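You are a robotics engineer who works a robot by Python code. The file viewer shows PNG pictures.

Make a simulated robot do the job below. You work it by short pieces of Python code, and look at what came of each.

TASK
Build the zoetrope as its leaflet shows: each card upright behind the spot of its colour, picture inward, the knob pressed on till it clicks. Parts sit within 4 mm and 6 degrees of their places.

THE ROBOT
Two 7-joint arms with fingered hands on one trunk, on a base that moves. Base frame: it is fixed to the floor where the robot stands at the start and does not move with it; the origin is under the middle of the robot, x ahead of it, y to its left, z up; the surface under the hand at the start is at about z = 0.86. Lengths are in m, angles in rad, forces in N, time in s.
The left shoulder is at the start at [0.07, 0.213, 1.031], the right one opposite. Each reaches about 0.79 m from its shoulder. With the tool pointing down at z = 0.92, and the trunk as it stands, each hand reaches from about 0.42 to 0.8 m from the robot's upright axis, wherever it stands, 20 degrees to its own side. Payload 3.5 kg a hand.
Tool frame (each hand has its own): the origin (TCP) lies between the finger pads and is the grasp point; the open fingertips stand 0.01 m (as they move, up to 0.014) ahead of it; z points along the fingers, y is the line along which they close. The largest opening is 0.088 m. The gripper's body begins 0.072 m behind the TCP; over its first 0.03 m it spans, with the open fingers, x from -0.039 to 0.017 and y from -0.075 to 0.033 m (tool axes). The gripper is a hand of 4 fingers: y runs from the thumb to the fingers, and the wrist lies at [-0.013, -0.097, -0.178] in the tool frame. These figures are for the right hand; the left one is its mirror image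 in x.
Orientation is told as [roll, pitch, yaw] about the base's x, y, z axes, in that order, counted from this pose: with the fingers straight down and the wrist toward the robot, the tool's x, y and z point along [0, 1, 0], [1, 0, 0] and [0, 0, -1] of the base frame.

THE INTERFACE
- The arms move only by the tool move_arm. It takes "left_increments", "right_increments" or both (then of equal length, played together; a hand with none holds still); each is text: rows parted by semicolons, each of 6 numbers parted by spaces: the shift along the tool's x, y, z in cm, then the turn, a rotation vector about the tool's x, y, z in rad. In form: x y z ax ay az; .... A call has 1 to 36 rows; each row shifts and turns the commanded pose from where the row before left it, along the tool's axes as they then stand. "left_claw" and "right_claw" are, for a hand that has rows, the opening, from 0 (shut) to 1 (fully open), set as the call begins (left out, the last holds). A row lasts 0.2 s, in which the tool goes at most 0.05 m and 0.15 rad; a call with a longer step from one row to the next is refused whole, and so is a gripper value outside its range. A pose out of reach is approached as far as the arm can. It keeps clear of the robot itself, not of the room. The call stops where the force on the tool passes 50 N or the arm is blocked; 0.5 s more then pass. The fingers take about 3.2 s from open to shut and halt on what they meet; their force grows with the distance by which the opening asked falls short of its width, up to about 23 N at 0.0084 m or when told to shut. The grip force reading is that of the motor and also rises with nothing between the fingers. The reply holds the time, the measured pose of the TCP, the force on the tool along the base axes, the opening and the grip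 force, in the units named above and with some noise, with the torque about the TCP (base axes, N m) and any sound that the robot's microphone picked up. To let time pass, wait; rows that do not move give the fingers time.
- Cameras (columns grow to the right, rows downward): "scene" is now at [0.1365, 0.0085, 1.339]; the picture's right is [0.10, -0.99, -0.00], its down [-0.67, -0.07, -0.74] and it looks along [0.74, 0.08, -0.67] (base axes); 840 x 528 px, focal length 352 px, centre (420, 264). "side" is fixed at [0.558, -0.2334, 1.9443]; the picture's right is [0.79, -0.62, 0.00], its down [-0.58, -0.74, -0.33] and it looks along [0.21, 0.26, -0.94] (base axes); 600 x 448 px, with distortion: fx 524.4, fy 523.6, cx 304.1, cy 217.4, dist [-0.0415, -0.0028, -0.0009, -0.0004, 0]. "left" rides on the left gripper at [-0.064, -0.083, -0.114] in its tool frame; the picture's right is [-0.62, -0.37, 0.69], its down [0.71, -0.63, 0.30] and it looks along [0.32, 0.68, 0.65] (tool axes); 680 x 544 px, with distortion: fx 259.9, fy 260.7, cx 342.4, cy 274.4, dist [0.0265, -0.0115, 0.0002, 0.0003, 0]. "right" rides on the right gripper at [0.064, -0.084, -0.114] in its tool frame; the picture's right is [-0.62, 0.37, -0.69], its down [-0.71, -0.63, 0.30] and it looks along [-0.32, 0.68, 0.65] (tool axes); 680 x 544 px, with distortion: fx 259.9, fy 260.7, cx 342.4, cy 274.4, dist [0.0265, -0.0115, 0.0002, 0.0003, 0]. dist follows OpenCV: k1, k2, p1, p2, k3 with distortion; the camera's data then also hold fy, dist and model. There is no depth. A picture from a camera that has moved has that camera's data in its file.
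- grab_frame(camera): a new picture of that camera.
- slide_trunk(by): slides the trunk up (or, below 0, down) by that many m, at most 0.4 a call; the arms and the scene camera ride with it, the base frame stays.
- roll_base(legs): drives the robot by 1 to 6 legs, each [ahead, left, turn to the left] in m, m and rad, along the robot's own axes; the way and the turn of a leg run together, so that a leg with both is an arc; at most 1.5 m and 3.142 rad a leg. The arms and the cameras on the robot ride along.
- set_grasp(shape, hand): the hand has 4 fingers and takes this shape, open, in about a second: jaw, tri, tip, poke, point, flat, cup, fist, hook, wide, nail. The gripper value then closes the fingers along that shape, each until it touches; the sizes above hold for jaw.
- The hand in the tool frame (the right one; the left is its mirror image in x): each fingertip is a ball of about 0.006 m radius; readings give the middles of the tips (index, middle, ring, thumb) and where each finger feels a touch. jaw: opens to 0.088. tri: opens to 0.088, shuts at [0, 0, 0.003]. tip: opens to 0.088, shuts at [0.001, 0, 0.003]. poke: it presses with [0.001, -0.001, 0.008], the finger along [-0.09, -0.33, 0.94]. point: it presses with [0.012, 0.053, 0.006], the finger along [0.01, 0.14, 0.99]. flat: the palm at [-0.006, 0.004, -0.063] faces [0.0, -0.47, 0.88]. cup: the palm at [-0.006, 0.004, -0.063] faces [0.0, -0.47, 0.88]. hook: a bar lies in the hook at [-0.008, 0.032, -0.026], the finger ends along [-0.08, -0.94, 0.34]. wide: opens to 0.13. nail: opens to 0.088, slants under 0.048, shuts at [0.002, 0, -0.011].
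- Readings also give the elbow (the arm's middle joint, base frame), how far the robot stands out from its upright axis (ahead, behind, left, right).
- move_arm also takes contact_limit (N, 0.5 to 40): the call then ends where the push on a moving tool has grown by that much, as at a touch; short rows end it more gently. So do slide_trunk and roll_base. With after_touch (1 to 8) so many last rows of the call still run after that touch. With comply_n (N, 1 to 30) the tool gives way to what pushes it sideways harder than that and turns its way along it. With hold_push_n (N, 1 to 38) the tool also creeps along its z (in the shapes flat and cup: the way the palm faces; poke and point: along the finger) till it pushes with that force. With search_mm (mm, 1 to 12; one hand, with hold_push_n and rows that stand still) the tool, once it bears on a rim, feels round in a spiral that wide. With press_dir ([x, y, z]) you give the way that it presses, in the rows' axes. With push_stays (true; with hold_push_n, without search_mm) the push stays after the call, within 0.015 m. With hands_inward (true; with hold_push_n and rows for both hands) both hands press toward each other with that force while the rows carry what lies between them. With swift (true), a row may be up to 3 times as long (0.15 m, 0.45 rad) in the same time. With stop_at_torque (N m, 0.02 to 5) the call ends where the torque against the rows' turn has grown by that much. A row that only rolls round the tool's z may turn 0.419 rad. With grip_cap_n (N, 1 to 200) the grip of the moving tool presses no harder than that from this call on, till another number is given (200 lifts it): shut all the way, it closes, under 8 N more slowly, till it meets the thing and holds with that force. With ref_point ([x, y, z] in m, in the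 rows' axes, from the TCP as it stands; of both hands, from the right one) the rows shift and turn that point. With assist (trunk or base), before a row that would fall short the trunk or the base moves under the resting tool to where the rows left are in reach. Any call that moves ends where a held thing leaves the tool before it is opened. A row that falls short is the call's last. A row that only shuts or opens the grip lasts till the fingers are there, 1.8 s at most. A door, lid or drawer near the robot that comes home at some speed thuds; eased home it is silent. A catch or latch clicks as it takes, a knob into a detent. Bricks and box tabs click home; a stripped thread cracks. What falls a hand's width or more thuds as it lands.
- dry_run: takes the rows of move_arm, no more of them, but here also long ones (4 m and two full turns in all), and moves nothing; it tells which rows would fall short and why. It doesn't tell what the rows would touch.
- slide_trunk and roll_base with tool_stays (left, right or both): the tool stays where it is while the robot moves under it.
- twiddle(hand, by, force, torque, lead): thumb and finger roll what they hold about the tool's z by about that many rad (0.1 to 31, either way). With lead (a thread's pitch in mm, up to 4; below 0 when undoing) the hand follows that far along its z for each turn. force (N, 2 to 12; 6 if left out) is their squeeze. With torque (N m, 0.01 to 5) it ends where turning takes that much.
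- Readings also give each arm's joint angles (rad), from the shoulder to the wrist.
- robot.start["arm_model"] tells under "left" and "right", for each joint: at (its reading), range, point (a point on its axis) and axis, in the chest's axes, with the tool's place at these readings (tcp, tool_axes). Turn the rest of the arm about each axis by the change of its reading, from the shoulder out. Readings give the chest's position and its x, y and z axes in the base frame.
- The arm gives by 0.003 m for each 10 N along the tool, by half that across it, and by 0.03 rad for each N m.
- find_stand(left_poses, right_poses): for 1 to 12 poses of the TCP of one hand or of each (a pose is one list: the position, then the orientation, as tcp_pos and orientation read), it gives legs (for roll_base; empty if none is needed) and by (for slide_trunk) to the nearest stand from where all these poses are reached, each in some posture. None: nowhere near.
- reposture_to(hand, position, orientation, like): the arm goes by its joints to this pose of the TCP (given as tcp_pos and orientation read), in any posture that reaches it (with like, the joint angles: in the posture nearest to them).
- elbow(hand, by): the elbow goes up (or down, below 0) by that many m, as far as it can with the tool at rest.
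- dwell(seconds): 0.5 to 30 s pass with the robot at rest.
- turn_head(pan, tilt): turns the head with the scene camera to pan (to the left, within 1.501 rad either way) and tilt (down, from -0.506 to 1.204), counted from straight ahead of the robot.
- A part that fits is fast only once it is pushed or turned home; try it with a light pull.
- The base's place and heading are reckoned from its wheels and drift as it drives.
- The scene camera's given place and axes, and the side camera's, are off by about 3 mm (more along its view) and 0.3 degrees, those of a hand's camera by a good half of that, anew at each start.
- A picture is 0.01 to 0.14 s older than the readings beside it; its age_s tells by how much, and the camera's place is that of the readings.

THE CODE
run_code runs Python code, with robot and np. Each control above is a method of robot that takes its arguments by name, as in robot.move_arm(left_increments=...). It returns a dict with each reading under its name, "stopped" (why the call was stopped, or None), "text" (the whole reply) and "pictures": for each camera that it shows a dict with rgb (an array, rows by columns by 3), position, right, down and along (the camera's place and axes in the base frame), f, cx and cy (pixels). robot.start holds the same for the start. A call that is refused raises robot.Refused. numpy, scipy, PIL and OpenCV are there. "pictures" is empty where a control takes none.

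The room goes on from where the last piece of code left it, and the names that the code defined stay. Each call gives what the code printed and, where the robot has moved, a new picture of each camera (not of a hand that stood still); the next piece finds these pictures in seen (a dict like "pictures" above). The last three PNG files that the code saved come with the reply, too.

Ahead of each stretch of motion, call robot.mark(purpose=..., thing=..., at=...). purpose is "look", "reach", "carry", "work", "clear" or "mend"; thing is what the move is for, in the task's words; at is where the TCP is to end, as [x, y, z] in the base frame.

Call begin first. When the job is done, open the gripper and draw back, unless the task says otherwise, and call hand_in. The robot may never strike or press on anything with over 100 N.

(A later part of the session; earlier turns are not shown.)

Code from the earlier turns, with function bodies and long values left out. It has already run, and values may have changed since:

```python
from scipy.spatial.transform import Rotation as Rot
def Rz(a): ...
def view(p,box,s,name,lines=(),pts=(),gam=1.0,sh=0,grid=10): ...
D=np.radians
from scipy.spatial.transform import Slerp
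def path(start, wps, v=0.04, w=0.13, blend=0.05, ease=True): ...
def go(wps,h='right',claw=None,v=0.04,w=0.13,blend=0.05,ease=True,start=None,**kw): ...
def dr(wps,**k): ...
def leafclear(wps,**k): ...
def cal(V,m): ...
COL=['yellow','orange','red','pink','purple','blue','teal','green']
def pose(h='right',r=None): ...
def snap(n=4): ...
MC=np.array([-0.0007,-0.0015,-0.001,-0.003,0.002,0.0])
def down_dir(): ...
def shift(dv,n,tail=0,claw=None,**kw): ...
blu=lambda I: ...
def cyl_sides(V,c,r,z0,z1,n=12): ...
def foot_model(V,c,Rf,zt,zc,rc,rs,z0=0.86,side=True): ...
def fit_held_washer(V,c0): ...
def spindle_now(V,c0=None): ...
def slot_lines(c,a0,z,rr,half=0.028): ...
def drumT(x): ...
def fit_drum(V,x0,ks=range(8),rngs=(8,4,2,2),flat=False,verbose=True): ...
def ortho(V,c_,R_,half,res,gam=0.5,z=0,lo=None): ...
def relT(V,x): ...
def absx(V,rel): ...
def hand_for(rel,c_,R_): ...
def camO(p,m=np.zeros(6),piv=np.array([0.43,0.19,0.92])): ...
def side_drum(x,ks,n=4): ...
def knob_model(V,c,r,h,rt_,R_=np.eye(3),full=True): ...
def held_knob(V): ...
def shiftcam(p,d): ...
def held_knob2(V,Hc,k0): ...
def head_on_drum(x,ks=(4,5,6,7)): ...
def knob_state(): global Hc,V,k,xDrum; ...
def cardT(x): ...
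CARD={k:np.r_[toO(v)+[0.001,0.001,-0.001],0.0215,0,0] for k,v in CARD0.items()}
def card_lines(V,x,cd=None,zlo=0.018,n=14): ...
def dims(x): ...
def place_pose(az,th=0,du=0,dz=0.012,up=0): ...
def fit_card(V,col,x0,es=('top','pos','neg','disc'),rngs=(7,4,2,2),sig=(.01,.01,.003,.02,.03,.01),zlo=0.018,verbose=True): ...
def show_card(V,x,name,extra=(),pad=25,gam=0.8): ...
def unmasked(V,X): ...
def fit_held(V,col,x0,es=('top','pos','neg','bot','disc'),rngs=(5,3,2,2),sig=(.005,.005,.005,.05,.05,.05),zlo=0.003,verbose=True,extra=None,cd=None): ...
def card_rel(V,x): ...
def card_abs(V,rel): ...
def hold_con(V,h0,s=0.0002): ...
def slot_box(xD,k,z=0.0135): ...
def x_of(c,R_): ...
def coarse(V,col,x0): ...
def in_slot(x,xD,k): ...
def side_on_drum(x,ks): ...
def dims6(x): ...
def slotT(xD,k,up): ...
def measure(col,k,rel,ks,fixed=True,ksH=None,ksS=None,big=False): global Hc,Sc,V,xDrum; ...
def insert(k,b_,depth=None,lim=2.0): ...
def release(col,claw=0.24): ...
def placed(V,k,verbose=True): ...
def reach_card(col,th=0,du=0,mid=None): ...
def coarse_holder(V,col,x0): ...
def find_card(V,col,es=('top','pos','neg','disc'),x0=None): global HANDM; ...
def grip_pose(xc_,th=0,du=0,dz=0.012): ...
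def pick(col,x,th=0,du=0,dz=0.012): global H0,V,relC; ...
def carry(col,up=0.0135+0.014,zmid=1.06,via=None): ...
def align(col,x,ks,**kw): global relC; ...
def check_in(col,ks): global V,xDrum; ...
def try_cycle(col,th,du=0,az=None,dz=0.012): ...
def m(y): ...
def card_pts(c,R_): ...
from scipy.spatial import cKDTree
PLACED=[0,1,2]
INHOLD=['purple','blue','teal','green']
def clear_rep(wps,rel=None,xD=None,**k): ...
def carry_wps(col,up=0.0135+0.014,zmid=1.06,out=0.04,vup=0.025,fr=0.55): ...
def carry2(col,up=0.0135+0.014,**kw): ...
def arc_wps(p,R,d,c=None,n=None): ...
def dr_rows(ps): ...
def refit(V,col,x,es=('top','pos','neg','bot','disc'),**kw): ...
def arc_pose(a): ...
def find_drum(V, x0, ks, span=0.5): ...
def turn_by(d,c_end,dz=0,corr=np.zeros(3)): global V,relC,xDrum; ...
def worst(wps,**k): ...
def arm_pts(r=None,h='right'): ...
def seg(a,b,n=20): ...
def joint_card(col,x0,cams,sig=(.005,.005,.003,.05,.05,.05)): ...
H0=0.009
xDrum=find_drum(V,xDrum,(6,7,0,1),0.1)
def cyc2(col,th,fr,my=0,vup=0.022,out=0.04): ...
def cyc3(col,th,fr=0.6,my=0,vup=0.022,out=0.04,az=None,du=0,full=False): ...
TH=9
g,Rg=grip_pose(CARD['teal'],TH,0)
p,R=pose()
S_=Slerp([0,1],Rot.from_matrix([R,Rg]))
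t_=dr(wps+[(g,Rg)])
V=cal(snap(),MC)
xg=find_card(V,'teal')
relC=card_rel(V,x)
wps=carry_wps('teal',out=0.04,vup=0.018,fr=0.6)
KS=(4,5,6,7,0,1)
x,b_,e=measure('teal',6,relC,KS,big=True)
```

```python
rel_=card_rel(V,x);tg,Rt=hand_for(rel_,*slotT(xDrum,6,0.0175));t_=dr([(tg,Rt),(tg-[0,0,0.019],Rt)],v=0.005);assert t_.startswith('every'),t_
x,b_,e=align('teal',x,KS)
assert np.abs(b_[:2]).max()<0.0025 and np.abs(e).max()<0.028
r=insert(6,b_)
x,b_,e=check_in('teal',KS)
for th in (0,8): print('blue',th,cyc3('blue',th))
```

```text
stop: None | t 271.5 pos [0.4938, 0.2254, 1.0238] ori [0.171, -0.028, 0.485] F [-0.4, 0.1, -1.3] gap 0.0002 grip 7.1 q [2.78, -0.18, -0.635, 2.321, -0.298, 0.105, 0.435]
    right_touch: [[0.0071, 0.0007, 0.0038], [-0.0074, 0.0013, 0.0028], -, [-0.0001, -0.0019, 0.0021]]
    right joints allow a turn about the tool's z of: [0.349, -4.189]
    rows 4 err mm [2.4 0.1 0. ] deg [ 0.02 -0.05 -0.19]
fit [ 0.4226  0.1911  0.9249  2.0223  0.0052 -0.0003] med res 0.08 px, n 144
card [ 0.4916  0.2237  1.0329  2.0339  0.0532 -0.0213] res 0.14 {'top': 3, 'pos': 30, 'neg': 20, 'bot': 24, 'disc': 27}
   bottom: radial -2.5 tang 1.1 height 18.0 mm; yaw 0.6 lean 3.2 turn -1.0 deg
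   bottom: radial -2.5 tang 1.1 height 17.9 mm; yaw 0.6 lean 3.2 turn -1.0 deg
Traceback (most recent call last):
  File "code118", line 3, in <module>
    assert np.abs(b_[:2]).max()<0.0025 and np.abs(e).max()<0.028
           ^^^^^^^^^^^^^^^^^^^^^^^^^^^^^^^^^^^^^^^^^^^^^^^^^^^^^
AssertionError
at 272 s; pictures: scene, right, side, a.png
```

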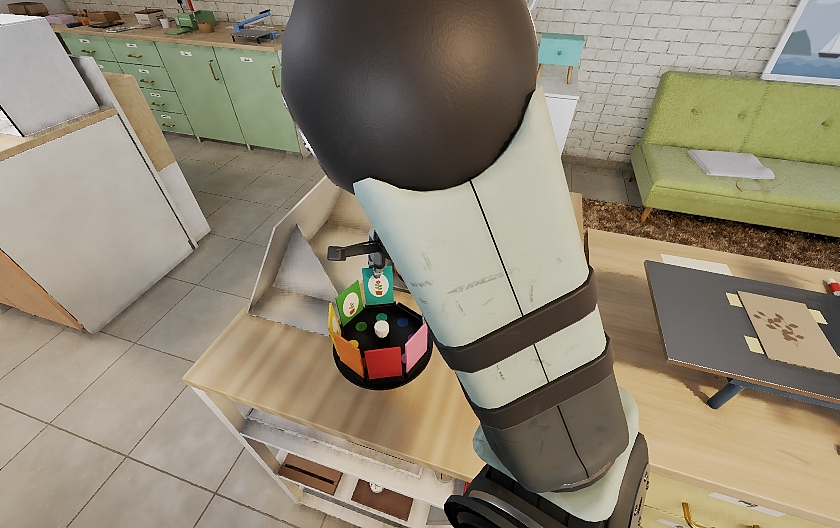

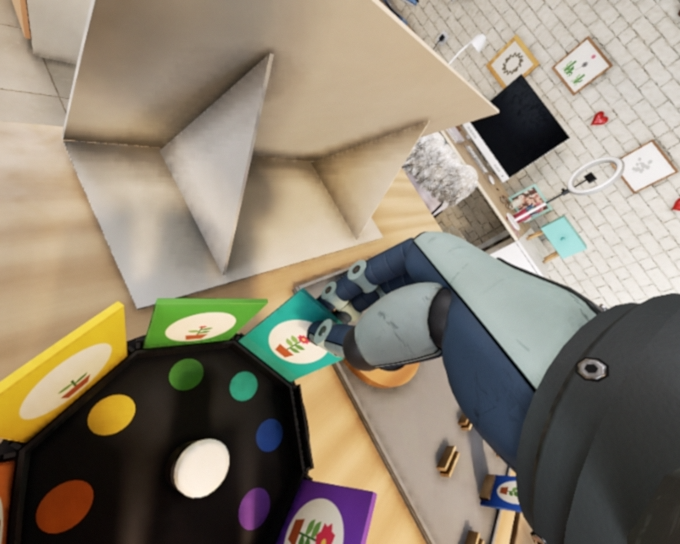

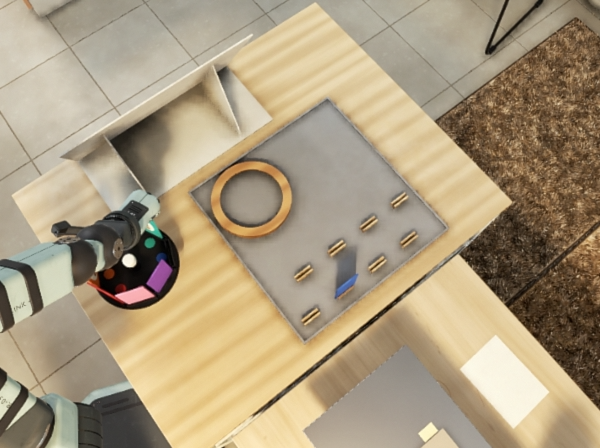

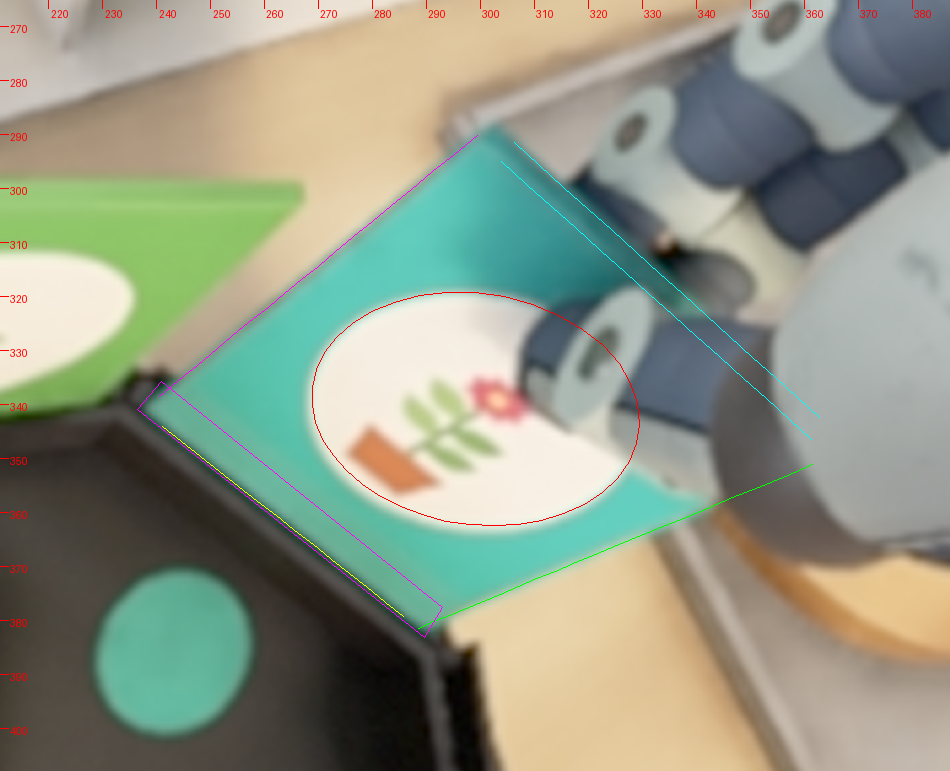

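```python
x,b_,e=measure('teal',6,relC,KS)
x,b_,e=align('teal',x,KS)
assert np.abs(b_[:2]).max()<0.003 and np.abs(e).max()<0.035
r=insert(6,b_)
x,b_,e=check_in('teal',KS)
for th in (0,8): print('blue',th,cyc3('blue',th))
```

```text
fit [0.4226 0.1911 0.9249 2.0223 0.0056 0.0002] med res 0.08 px, n 144
card [ 0.4916  0.2237  1.0329  2.0338  0.0533 -0.0212] res 0.12 {'top': 3, 'pos': 30, 'neg': 20, 'bot': 24, 'disc': 27}
   bottom: radial -2.5 tang 1.1 height 18.0 mm; yaw 0.6 lean 3.2 turn -0.9 deg
   bottom: radial -2.5 tang 1.2 height 18.0 mm; yaw 0.6 lean 3.2 turn -0.9 deg
stop: None | t 272.7 pos [0.4912, 0.2247, 1.0231] ori [0.153, -0.079, 0.478] F [-0.2, 0.5, -0.5] gap 0.0002 grip 6.9 q [2.772, -0.225, -0.614, 2.36, -0.271, 0.176, 0.469]
    right_touch: [[0.0085, 0.0013, 0.0026], [-0.0077, 0.0014, 0.0033], -, [-0.0001, -0.002, 0.0017]]
    right joints allow a turn about the tool's z of: [0.175, -4.189]
    rows 4 err mm [-0.8 -0.4 -0.3] deg [0.18 0.21 0.18]
fit [0.4227 0.1898 0.9254 2.0243 0.0053 0.003 ] med res 0.07 px, n 139
card [ 0.4886  0.223   1.0321  2.0254  0.0087 -0.0044] res 0.14 {'top': 3, 'pos': 30, 'neg': 20, 'bot': 24, 'disc': 28}
   bottom: radial -1.0 tang 1.5 height 16.7 mm; yaw 0.1 lean 0.5 turn 0.1 deg
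   bottom: radial -0.8 tang 1.4 height 16.4 mm; yaw -0.1 lean 0.5 turn 0.1 deg
stop: None | t 275.0 pos [0.4919, 0.2231, 1.0057] ori [0.153, -0.077, 0.478] F [0.0, 0.4, 1.1] gap 0.001 grip 6.6 q [2.712, -0.211, -0.621, 2.368, -0.284, 0.243, 0.469]
    right_touch: [[0.0079, 0.0013, 0.0035], [-0.0078, 0.0008, 0.0017], -, [-0.0002, -0.0035, 0.0017]]
    right joints allow a turn about the tool's z of: [0.175, -4.189]
    rows 10 err mm [-0.8 -0.7  0.3] deg [-0.05  0.1   0.  ]
fit [0.4217 0.1897 0.9258 2.0245 0.0038 0.0037] med res 0.08 px, n 134
if rigid:
   bottom: radial -0.3 tang -0.7 height -1.0 mm; yaw 0.1 lean 0.5 turn 0.0 deg
card [ 0.4897  0.2209  1.0144  2.0453  0.0225 -0.0204] res 0.14 {'top': 2, 'pos': 30, 'neg': 18, 'disc': 29}
   bottom: radial -1.3 tang 0.1 height -1.2 mm; yaw 1.2 lean 1.2 turn -0.9 deg
blue 0 (27, 'every row is in reach')
blue 8 (27, 'every row is in reach')
at 275 s; pictures: scene, right, side, a.png
```

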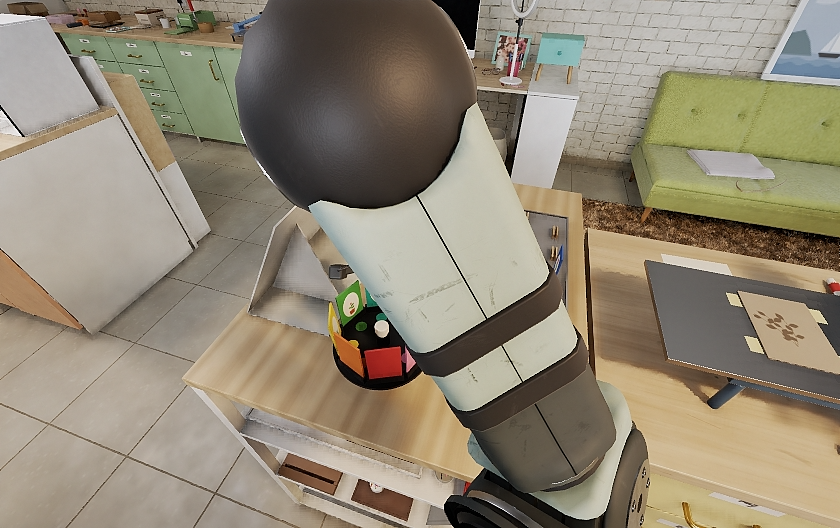

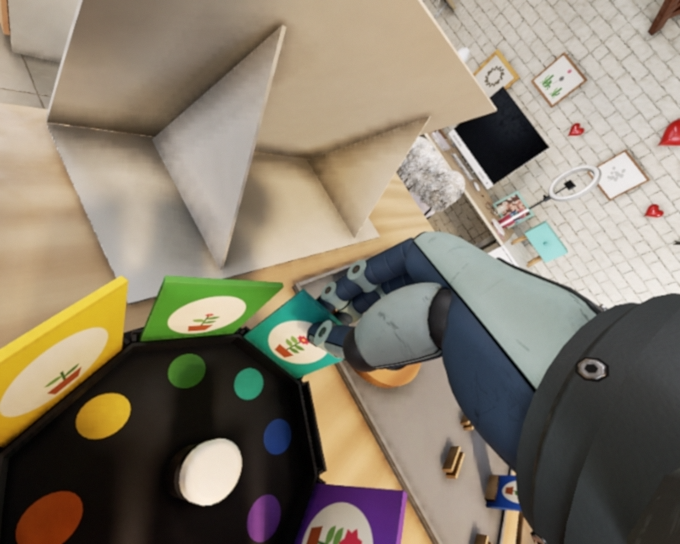

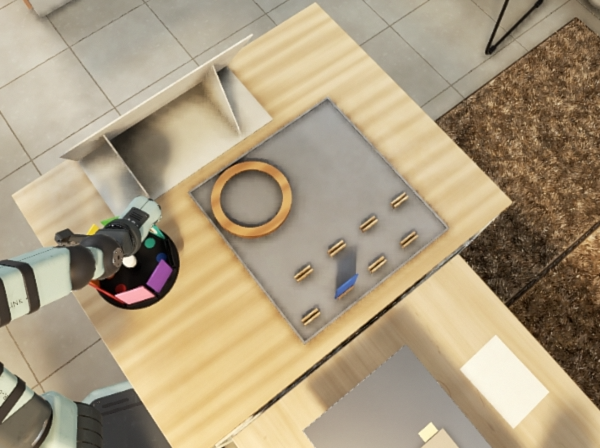

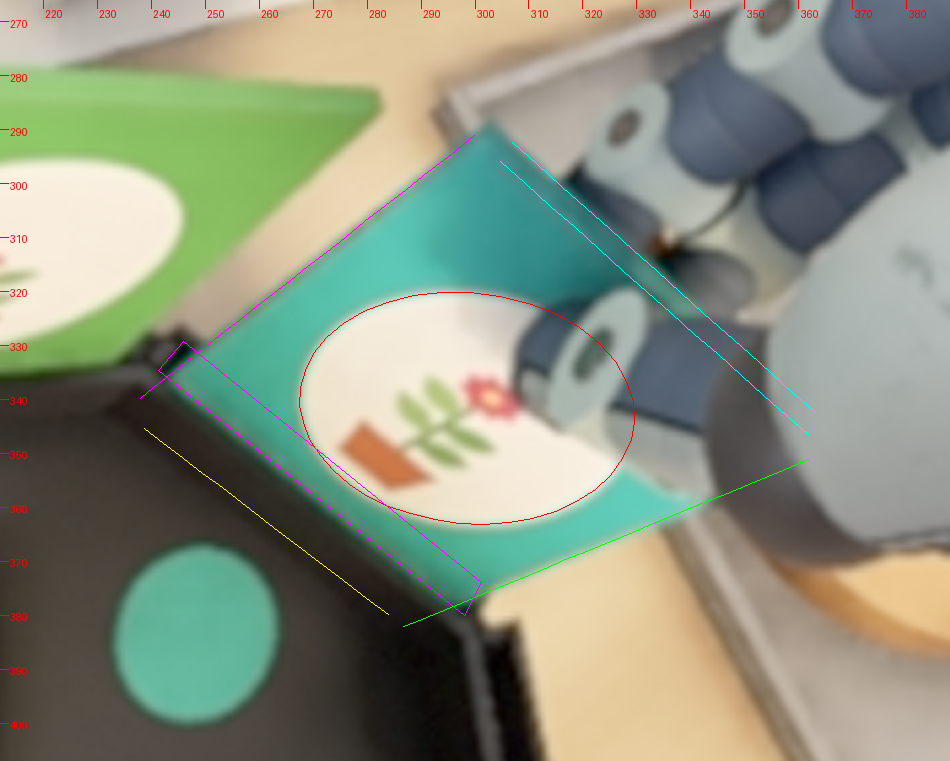

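```python
release('teal');PLACED.append(6)
V=cal(snap(),MC);xDrum=find_drum(V,xDrum,(4,5,6,7,0,1),0.1);xr=placed(V,6);show_card(V,xr,'c.png',extra=[slot_box(xDrum,6)],gam=0.6)
T=cKDTree(np.vstack([card_pts(*slotT(xDrum,j,0)) for j in PLACED]+[card_pts(*cardT(CARD[c])) for c in INHOLD]))
res={th:cyc3('blue',th) for th in (0,4,8)};print(res,cyc3('blue',4,az=-26),cyc3('blue',4,vup=0.04));TH=4;assert res[TH][1].startswith('every')
g,Rg=grip_pose(CARD['blue'],TH,0,0.013);p,R=pose();S_=Slerp([0,1],Rot.from_matrix([R,Rg]))
wps=[(np.r_[(p[:2]+g[:2])/2+[0.02,0.01],1.05],S_(0.55).as_matrix()),(g+[-0.008,0.008,0.06],Rg),(g+[0,0,0.033],Rg)]
worst(wps);t_=dr(wps+[(g,Rg)]);print(t_,leafclear(wps));assert t_.startswith('every')
robot.mark(purpose='reach',thing='blue card',at=g.tolist());go(wps,claw=0.28,v=0.035)
V=cal(snap(),MC);xg=find_card(V,'blue');print((xg-CARD['blue'])*1e3);show_card(V,xg,'b.png')
assert np.abs(xg-CARD['blue'])[:3].max()<0.0035 and abs(xg[4])<0.02
xg[3]=0.0215;xg[4]=-0.004;xg[5]=0
x=pick('blue',xg,TH,dz=0.013);INHOLD.remove('blue')
x=refit(V,'blue',x);relC=card_rel(V,x);show_card(V,x,'a.png')
xDrum[:3]=[0.4228,0.192,0.925]
wps=carry_wps('blue',out=0.045,vup=0.012,fr=0.6,zmid=1.03);print(clear_rep(wps,relC,blend=0.03),dr(wps+[(wps[-1][0]-[0,0,0.0275],wps[-1][1])]))
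```

```text
stop: None | t 278.1 pos [0.4915, 0.2236, 1.0407] ori [0.153, -0.077, 0.478] F [-0.1, 0.3, -0.7] gap 0.0205 grip 0.0 q [2.815, -0.246, -0.642, 2.344, -0.295, 0.108, 0.454]
    right joints allow a turn about the tool's z of: [0.175, -4.189]
fit [0.421  0.1903 0.9253 2.0241 0.0043 0.0009] med res 0.07 px, n 144
teal   bottom: radial -1.2 tang 0.4 height -2.4 mm; yaw 0.7 lean 0.3 turn -0.0 deg
{0: (27, 'every row is in reach'), 4: (27, 'every row is in reach'), 8: (27, 'every row is in reach')} (27, 'every row is in reach') (27, 'every row is in reach')
   [-0.039 -0.057  0.012] 8.6 [0.5283 0.185  1.0431]
   [0.02  0.    0.012] 13.5 [ 0.7364 -0.0954  0.9791]
   [-0.039  0.     0.012] 15.7 [ 0.7364 -0.0954  0.9791]
   [ 0.02  -0.057  0.012] 24.6 [0.5475 0.1648 1.0444]
every row is in reach 0.10977374249545165
stop: None | t 283.0 pos [0.7394, -0.0946, 0.9803] ori [0.069, -0.039, -1.553] F [0.1, -0.4, -0.3] gap 0.024 grip 0.0 q [2.279, 0.539, -1.018, 1.379, 0.321, -0.904, 1.497]
    right joints allow a turn about the tool's z of: [1.222, -2.967]
    rows 19 err mm [3.  0.8 1.2] deg [ 0.05  0.05 -0.05]
card [ 0.7382 -0.0902  0.9558  0.0288  0.0011 -0.0015] res 0.15 {'top': 12, 'pos': 30, 'neg': 18, 'disc': 33}
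[ 2.3041  1.1455 -0.0789  7.3229  1.0908 -1.4751]
stop: None | t 284.6 pos [0.7372, -0.0956, 0.9452] ori [0.069, -0.039, -1.553] F [-0.2, 0.2, -0.8] gap 0.0199 grip 0.1 q [2.225, 0.579, -0.949, 1.381, 0.33, -0.848, 1.541]
    right joints allow a turn about the tool's z of: [1.571, -2.967]
    rows 6 err mm [-1.5 -1.3 -0.8] deg [ 0.28  0.06 -0.05]
card [ 0.737  -0.0922  0.9558  0.0146  0.0005 -0.0022] res 0.12 {'top': 8, 'pos': 30, 'neg': 3, 'disc': 28}
pinch point on card [ -0.2997   0.7025 -13.7989]
stop: None | t 286.1 pos [0.7373, -0.0956, 0.9452] ori [0.069, -0.039, -1.553] F [0.8, 0.0, 0.2] gap 0.0009 grip 7.0 q [2.225, 0.579, -0.949, 1.381, 0.33, -0.848, 1.541]
    right_mean force: [0.12, -0.1, 0.11]
    right_touch: [[0.0069, 0.0014, 0.0025], [-0.0068, 0.0004, 0.0023], -, [0.0002, -0.0023, 0.0024]]
    right joints allow a turn about the tool's z of: [1.571, -2.967]
stop: None | t 287.5 pos [0.7378, -0.0943, 0.9798] ori [0.071, -0.048, -1.552] F [0.0, -0.6, -0.5] gap 0.0 grip 6.9 q [2.279, 0.531, -1.009, 1.388, 0.339, -0.901, 1.494]
    right_touch: [[0.0062, 0.001, 0.0046], [-0.0084, 0.0016, 0.0024], -, [-0.0007, -0.0021, 0.0029]]
    right joints allow a turn about the tool's z of: [1.396, -2.967]
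    rows 5 err mm [ 0.6  1.2 -0.4] deg [-0.51 -0.12  0.06]
card [ 0.7375 -0.0912  0.9894  0.075  -0.0215  0.0155] res 0.17 {'top': 2, 'pos': 30, 'neg': 17, 'bot': 24, 'disc': 26}
[ 0.0004 -0.0026 -0.0097]
refit [ 0.7375 -0.0911  0.9894  0.0763 -0.0224  0.0164] [0.   0.16 0.16 0.15 0.71]
{'hand-leaf': np.float64(91.7), 'hand-cards': np.float64(6.4), 'card-cards': np.float64(10.1), 'card-leaf': np.float64(154.5)} every row is in reach
at 288 s; pictures: scene, right, side, c.png, b.png, a.png
```

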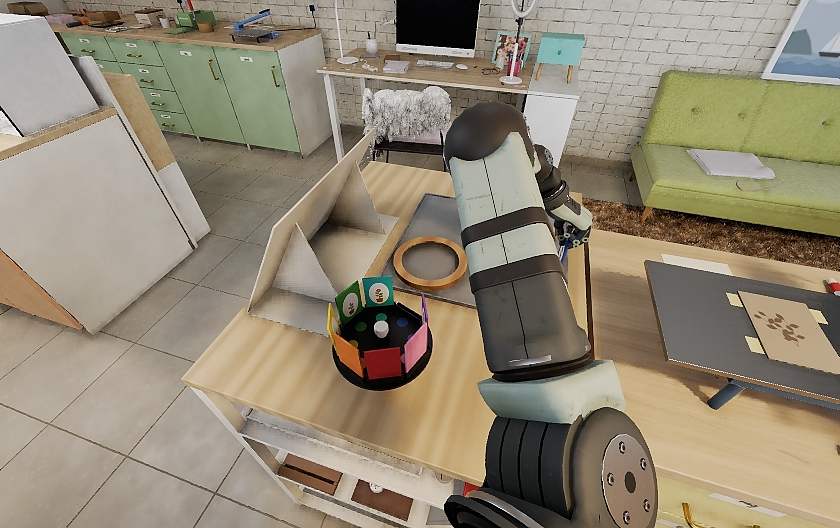

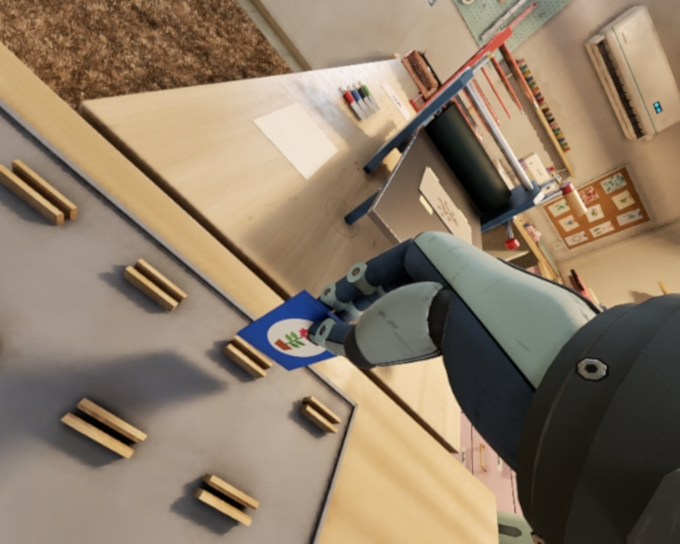

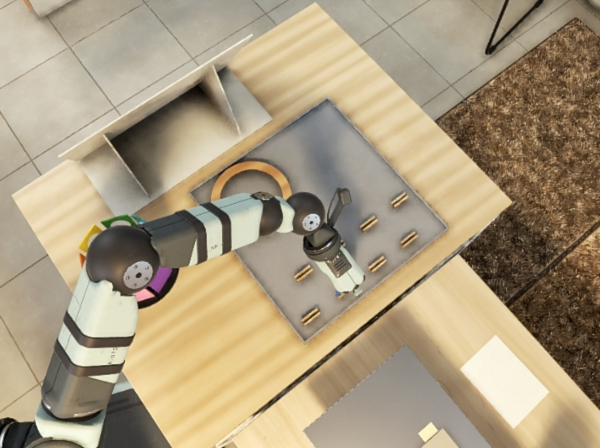

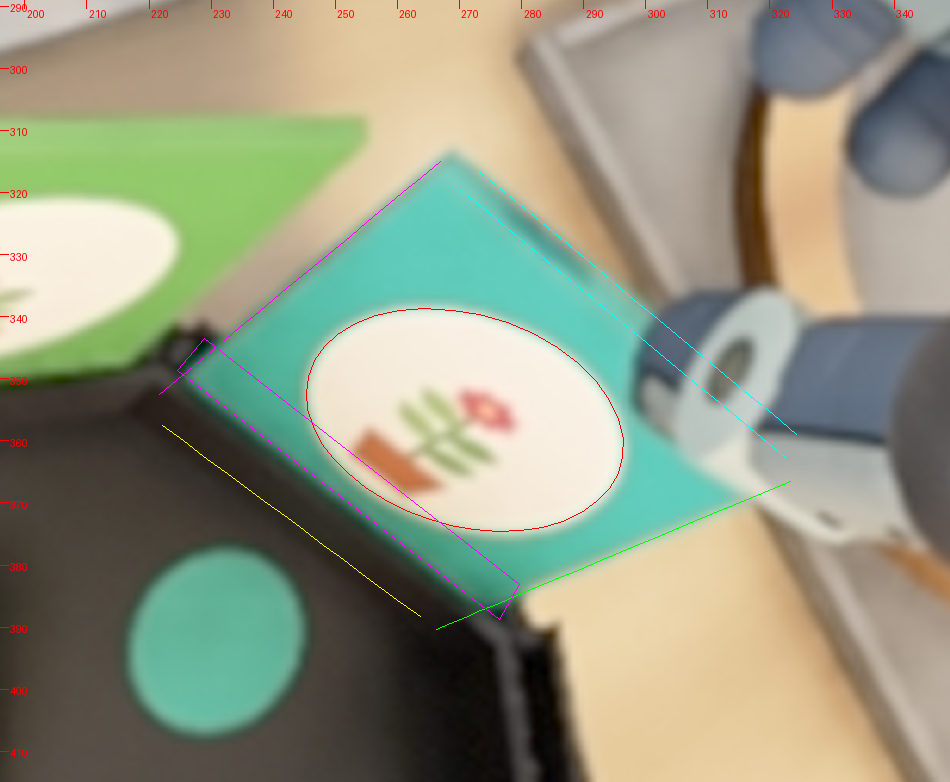

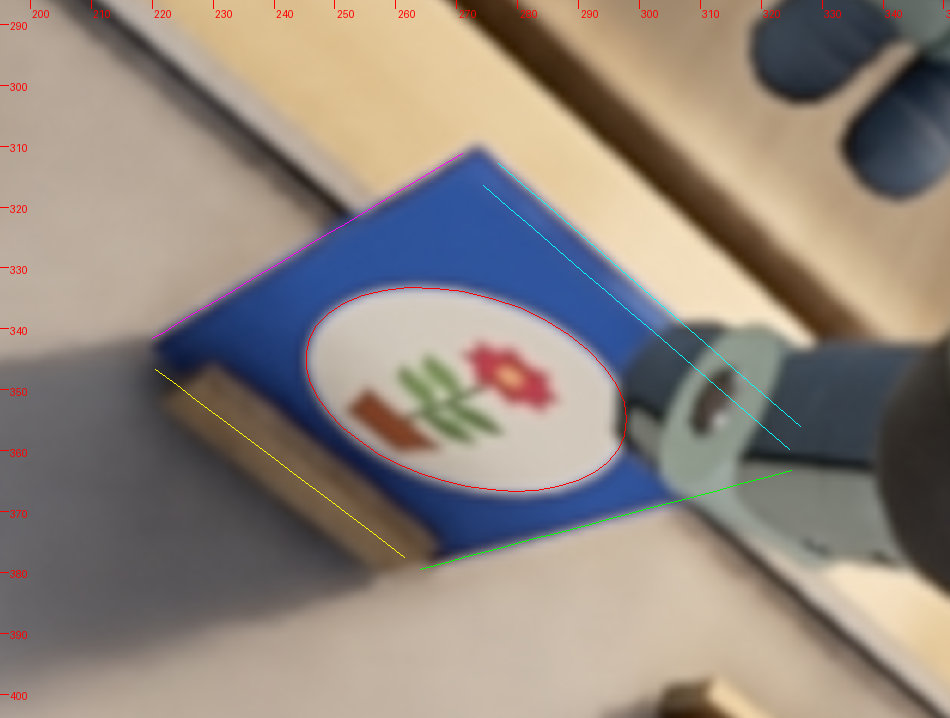

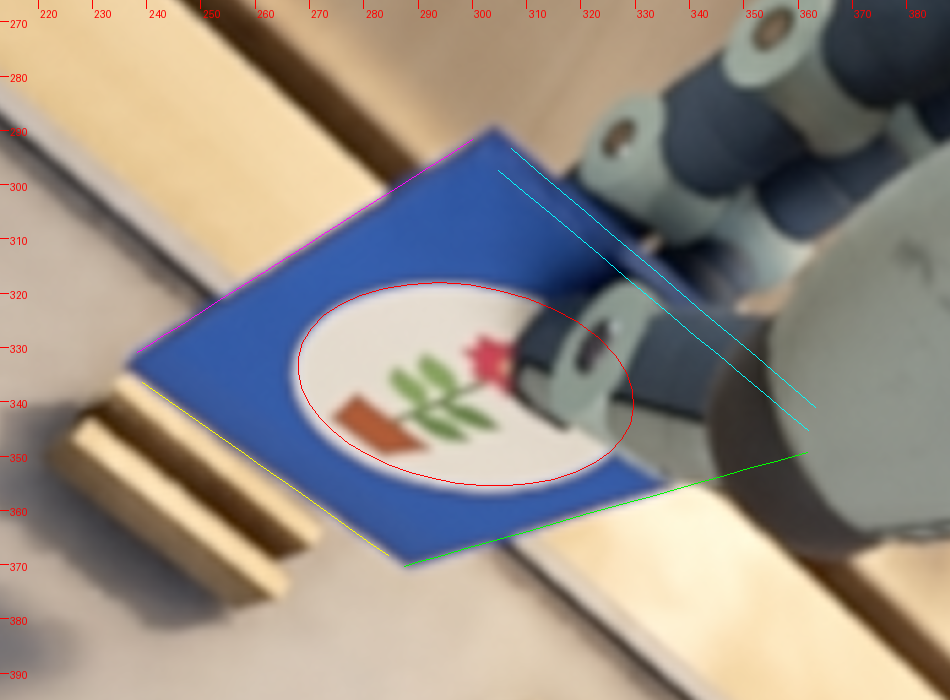

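```python
go(wps,v=0.033,blend=0.025)
KS=(3,4,5,6,7,0)
x,b_,e=measure('blue',5,relC,KS,big=True)
```

```text
stop: None | t 291.0 pos [0.4921, 0.1662, 1.033] ori [0.094, -0.026, -0.39] F [0.7, 0.7, -0.8] gap 0.0 grip 6.8 q [2.81, -0.305, -0.353, 2.286, 0.276, -0.398, 1.293]
    right_touch: [[0.0073, 0.0006, 0.0036], [-0.0083, 0.0015, 0.0026], -, [0.0007, -0.0023, 0.0033]]
    right joints allow a turn about the tool's z of: [2.618, -4.887]
    rows 15 err mm [-3.5 -0.9  0.1] deg [ 0.39 -0.24  0.01]
fit [0.4224 0.1921 0.9242 2.0242 0.0051 0.0022] med res 0.08 px, n 144
card [ 0.4896  0.1667  1.0426  1.2516  0.0047 -0.0126] res 0.13 {'top': 2, 'pos': 30, 'neg': 17, 'bot': 24, 'disc': 28}
   bottom: radial -2.8 tang -0.8 height 28.7 mm; yaw 0.7 lean 0.1 turn -0.5 deg
   bottom: radial -2.4 tang -1.0 height 27.6 mm; yaw 0.4 lean 0.0 turn -0.4 deg
at 291 s; pictures: scene, right, side, a.png
```

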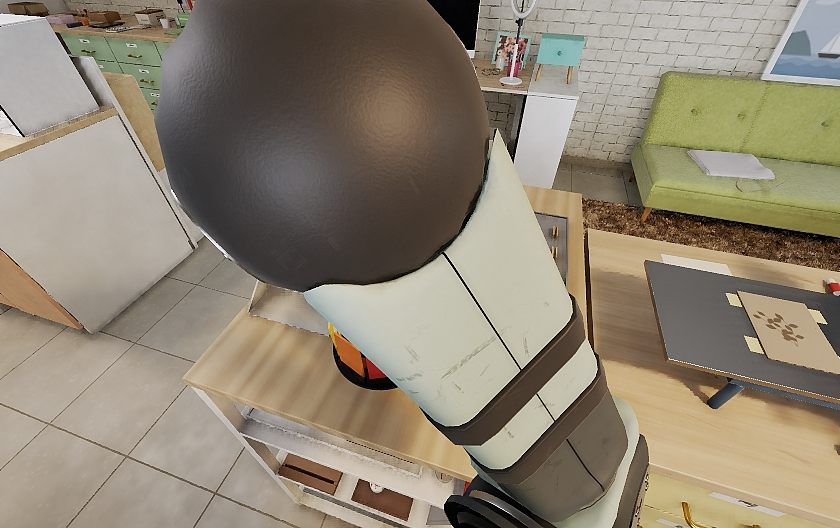

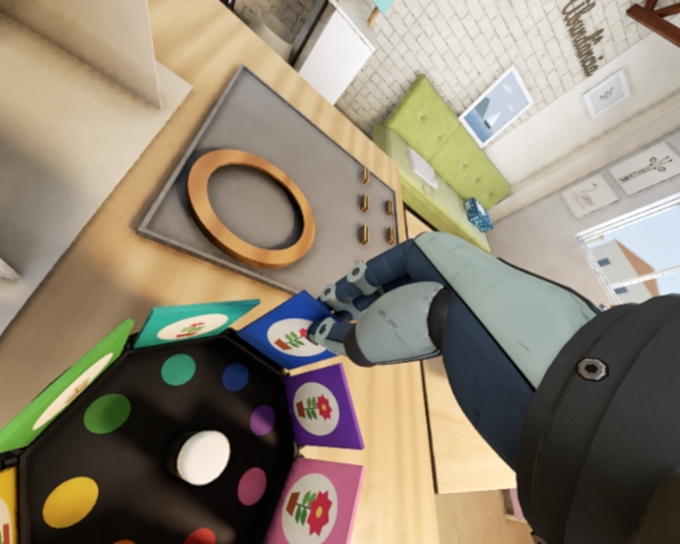

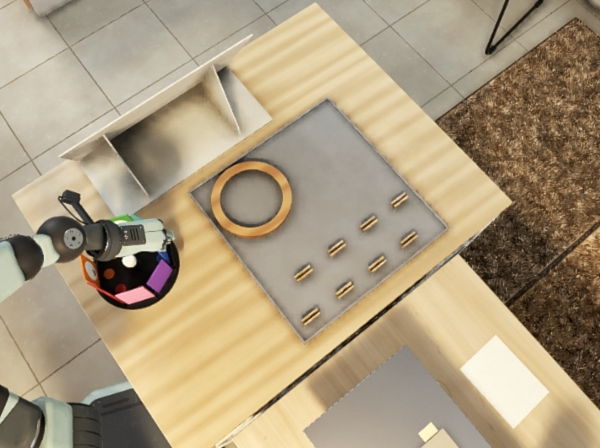

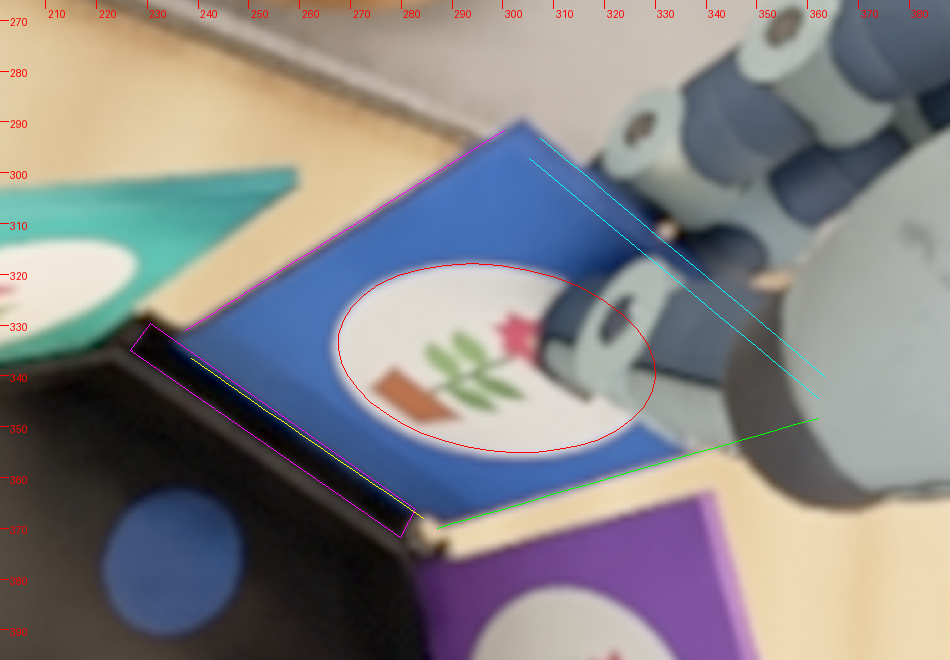

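```python
Vring=V
rel_=card_rel(V,x);tg,Rt=hand_for(rel_,*slotT(xDrum,5,0.0175));t_=dr([(tg,Rt),(tg-[0,0,0.019],Rt)],v=0.005);assert t_.startswith('every'),t_
x,b_,e=align('blue',x,KS)
assert np.abs(b_[:2]).max()<0.003 and np.abs(e).max()<0.03
r=insert(5,b_)
x,b_,e=check_in('blue',KS)
```

```text
stop: None | t 292.5 pos [0.4967, 0.1679, 1.0241] ori [0.074, -0.038, -0.398] F [-0.5, 0.3, -0.4] gap 0.0 grip 6.6 q [2.791, -0.201, -0.26, 2.264, 0.429, -0.386, 1.281]
    right_touch: [[0.0071, 0.001, 0.0042], [-0.0082, 0.0023, 0.0033], -, [0.0016, -0.0018, 0.0025]]
    right joints allow a turn about the tool's z of: [2.618, -4.887]
    rows 5 err mm [1.8 0.6 2. ] deg [-0.55 -0.17  0.24]
fit [ 0.4227  0.1921  0.9252  2.0243  0.0023 -0.0006] med res 0.08 px, n 139
card [ 0.4941  0.1686  1.0336  1.2399 -0.0079  0.0075] res 0.14 {'top': 2, 'pos': 30, 'neg': 17, 'bot': 24, 'disc': 28}
   bottom: radial 1.9 tang 0.5 height 18.4 mm; yaw 0.1 lean -0.5 turn 0.6 deg
   bottom: radial 2.5 tang 0.1 height 17.1 mm; yaw -0.3 lean -0.5 turn 0.6 deg
stop: stopped in row 7 (right hand): the force on the tool changed by as much as was asked; the commanded pose now lies on the row's line, as far along as the tool got | t 294.4 pos [0.4953, 0.1685, 1.0151] ori [0.076, -0.035, -0.4] F [0.0, -0.8, 1.1] gap 0.0 grip 7.0 q [2.77, -0.197, -0.25, 2.271, 0.428, -0.365, 1.306]
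    right_touch: [[0.0079, 0.0011, 0.0041], [-0.007, 0.0021, 0.0031], -, [0.0006, -0.0025, 0.0025]]
    right joints allow a turn about the tool's z of: [2.618, -4.887]
    stopped in row 7 (right hand): the force on the tool changed by as much as was asked; the commanded pose now lies on the row's line, as far along as the tool got
    rows 11 err mm [ 0.6  0.4 10.4] deg [ 0.17  0.11 -0.11]
fit [0.4231 0.1921 0.9251 2.0139 0.0108 0.0205] med res 0.08 px, n 139
if rigid:
   bottom: radial -0.4 tang 1.3 height 11.2 mm; yaw 0.5 lean -1.6 turn 0.5 deg
card [ 0.4942  0.1687  1.0245  1.2586  0.0507 -0.0057] res 0.16 {'top': 2, 'pos': 30, 'neg': 14, 'disc': 28}
   bottom: radial -3.9 tang 2.2 height 11.2 mm; yaw 1.7 lean 1.6 turn -0.1 deg
at 294 s; pictures: scene, right, side, a.png
```

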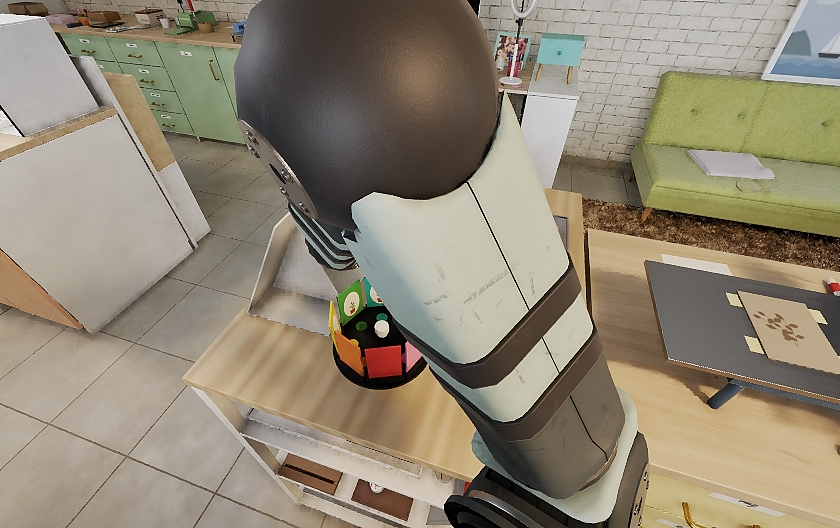

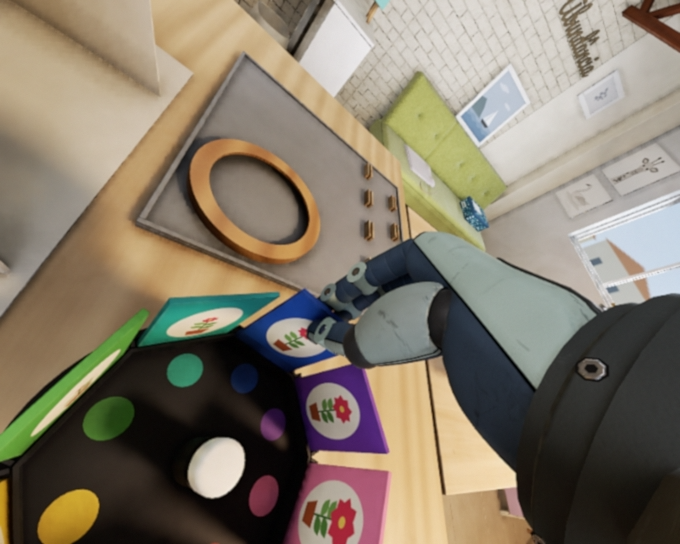

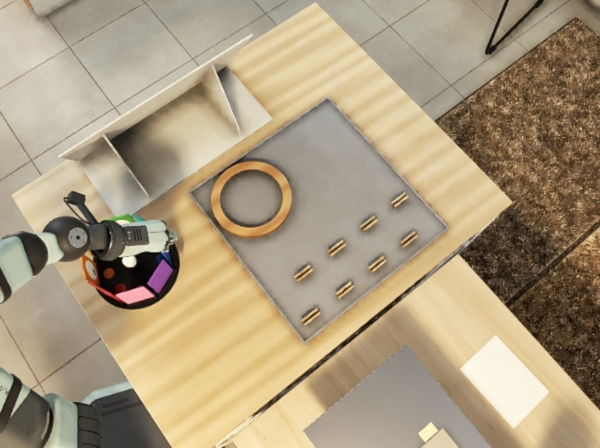

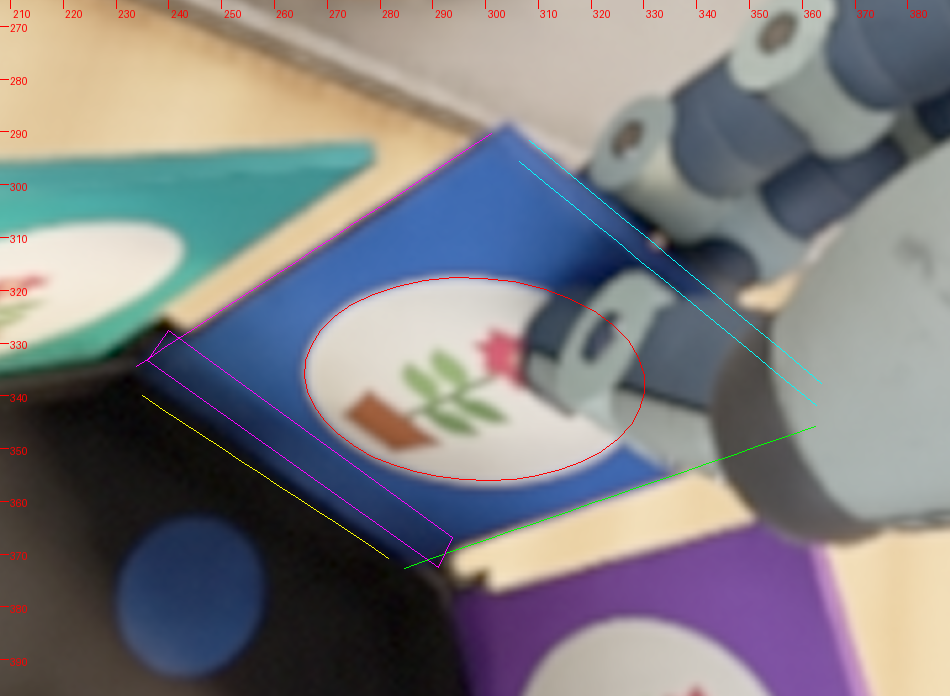

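```python
V=cal(snap(),MC)
xx=fit_held(V,'blue',x,extra=hold_con(V,H0+0.0015,0.0005));in_slot(xx,xDrum,5)
view(V,(215,305,315,395),10,'a.png',gam=0.45)
view(V,(215,305,315,395),10,'b.png',gam=0.45,lines=list(card_lines(V,xx,None,0).values())[:4]+[slot_box(xDrum,5)])
```

```text
card [0.4931 0.1693 1.0256 1.2411 0.0216 0.0021] res 0.28 {'top': 2, 'pos': 30, 'neg': 17, 'bot': 24, 'disc': 26}
   bottom: radial -2.5 tang 1.8 height 12.2 mm; yaw 0.7 lean -0.1 turn 0.3 deg
at 294 s; pictures: a.png, b.png
```

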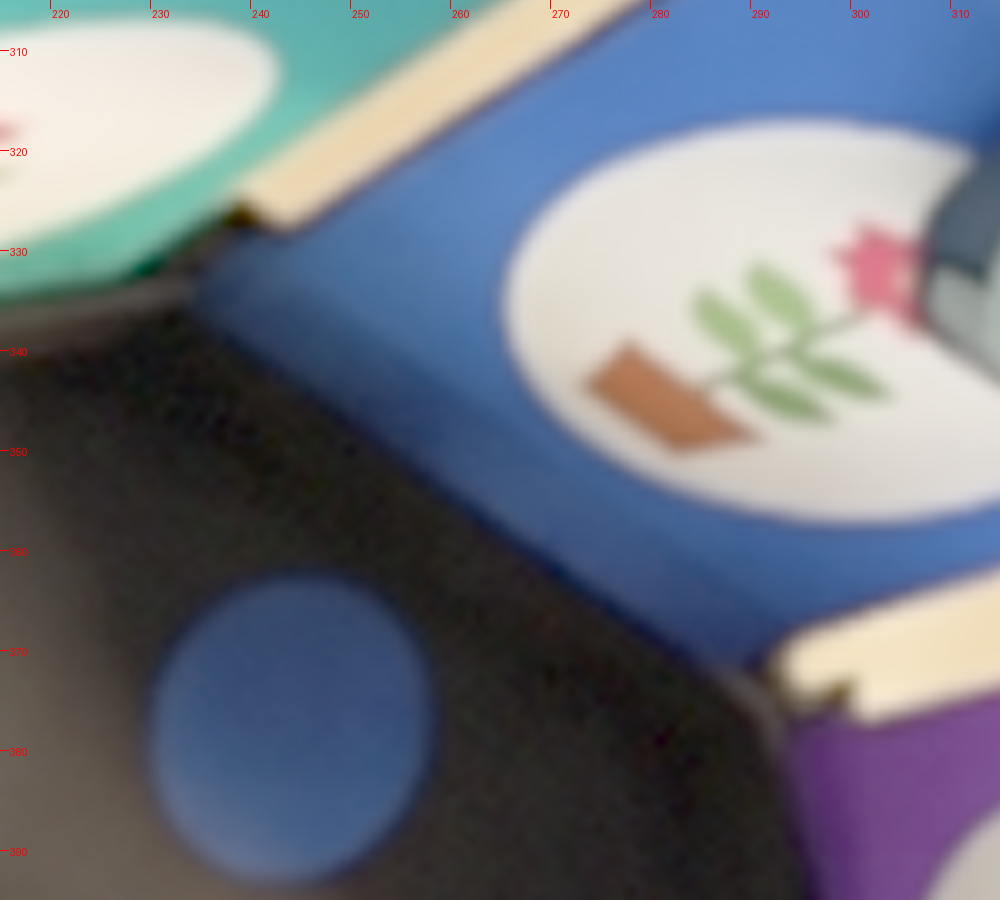

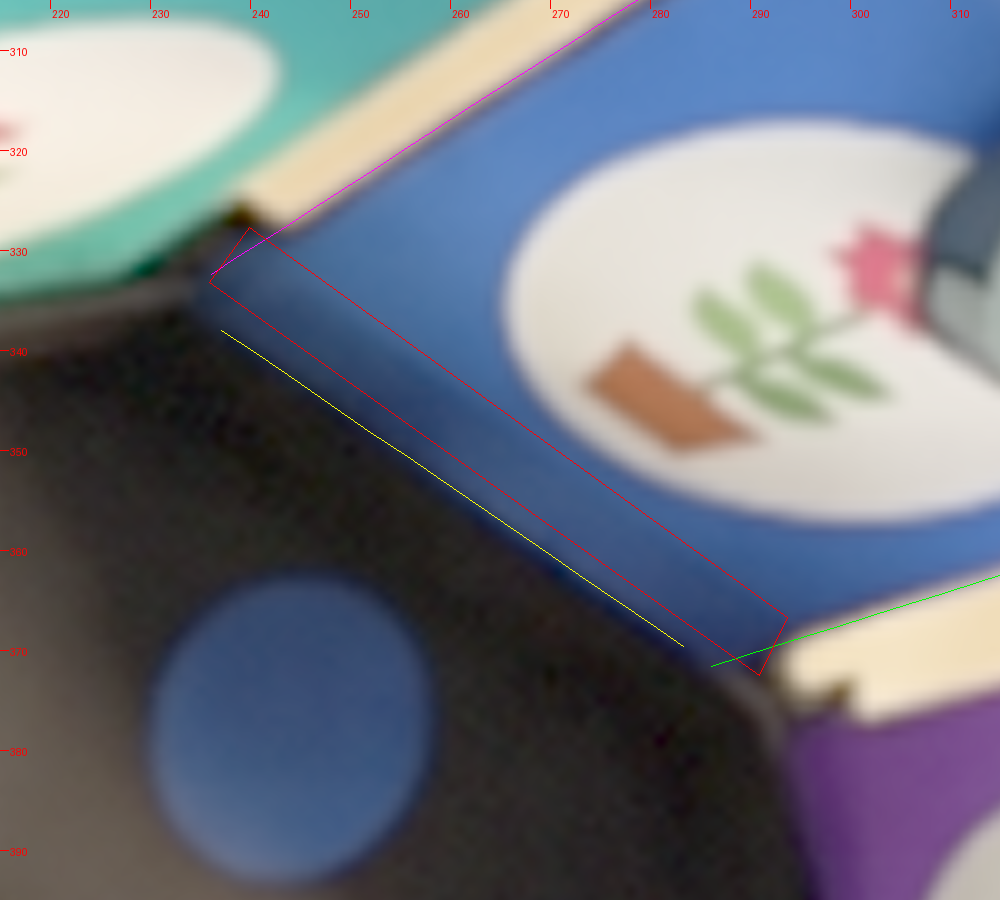

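```python
p,R=pose();robot.mark(purpose='mend',thing='blue card',at=(p+[0,0,-0.010]).tolist())
A5=Rz(xDrum[3]+5*np.pi/4)
go([(p+[0,0,0.004]+A5@[0.0005,-0.001,0],R)],v=0.002,ease=False)
x,b_,e=measure('blue',5,relC,KS);relC=card_rel(V,x)
view(V,(215,305,315,395),10,'a.png',gam=0.45,lines=list(card_lines(V,x,None,0).values())[:4]+[slot_box(xDrum,5)])
```

```text
stop: None | t 296.2 pos [0.4959, 0.1663, 1.0184] ori [0.076, -0.035, -0.4] F [-0.6, -0.1, 0.2] gap 0.0 grip 6.8 q [2.78, -0.195, -0.258, 2.272, 0.428, -0.367, 1.293]
    right_touch: [[0.0083, 0.001, 0.0031], [-0.0078, 0.0021, 0.0032], -, [0.0006, -0.0022, 0.0028]]
    right joints allow a turn about the tool's z of: [2.618, -4.887]
    rows 3 err mm [ 0.5 -1.1 -0.7] deg [-0.  0. -0.]
fit [ 0.422   0.1918  0.9253  2.0049  0.0024 -0.0004] med res 0.09 px, n 139
card [ 0.4937  0.1666  1.028   1.2521  0.0235 -0.0239] res 0.22 {'top': 2, 'pos': 30, 'neg': 17, 'bot': 24, 'disc': 27}
   bottom: radial -0.2 tang 3.1 height 12.8 mm; yaw 1.9 lean 1.3 turn -1.2 deg
   bottom: radial 0.6 tang 2.6 height 10.8 mm; yaw 1.4 lean 1.4 turn -1.2 deg
at 296 s; pictures: scene, side, a.png
```

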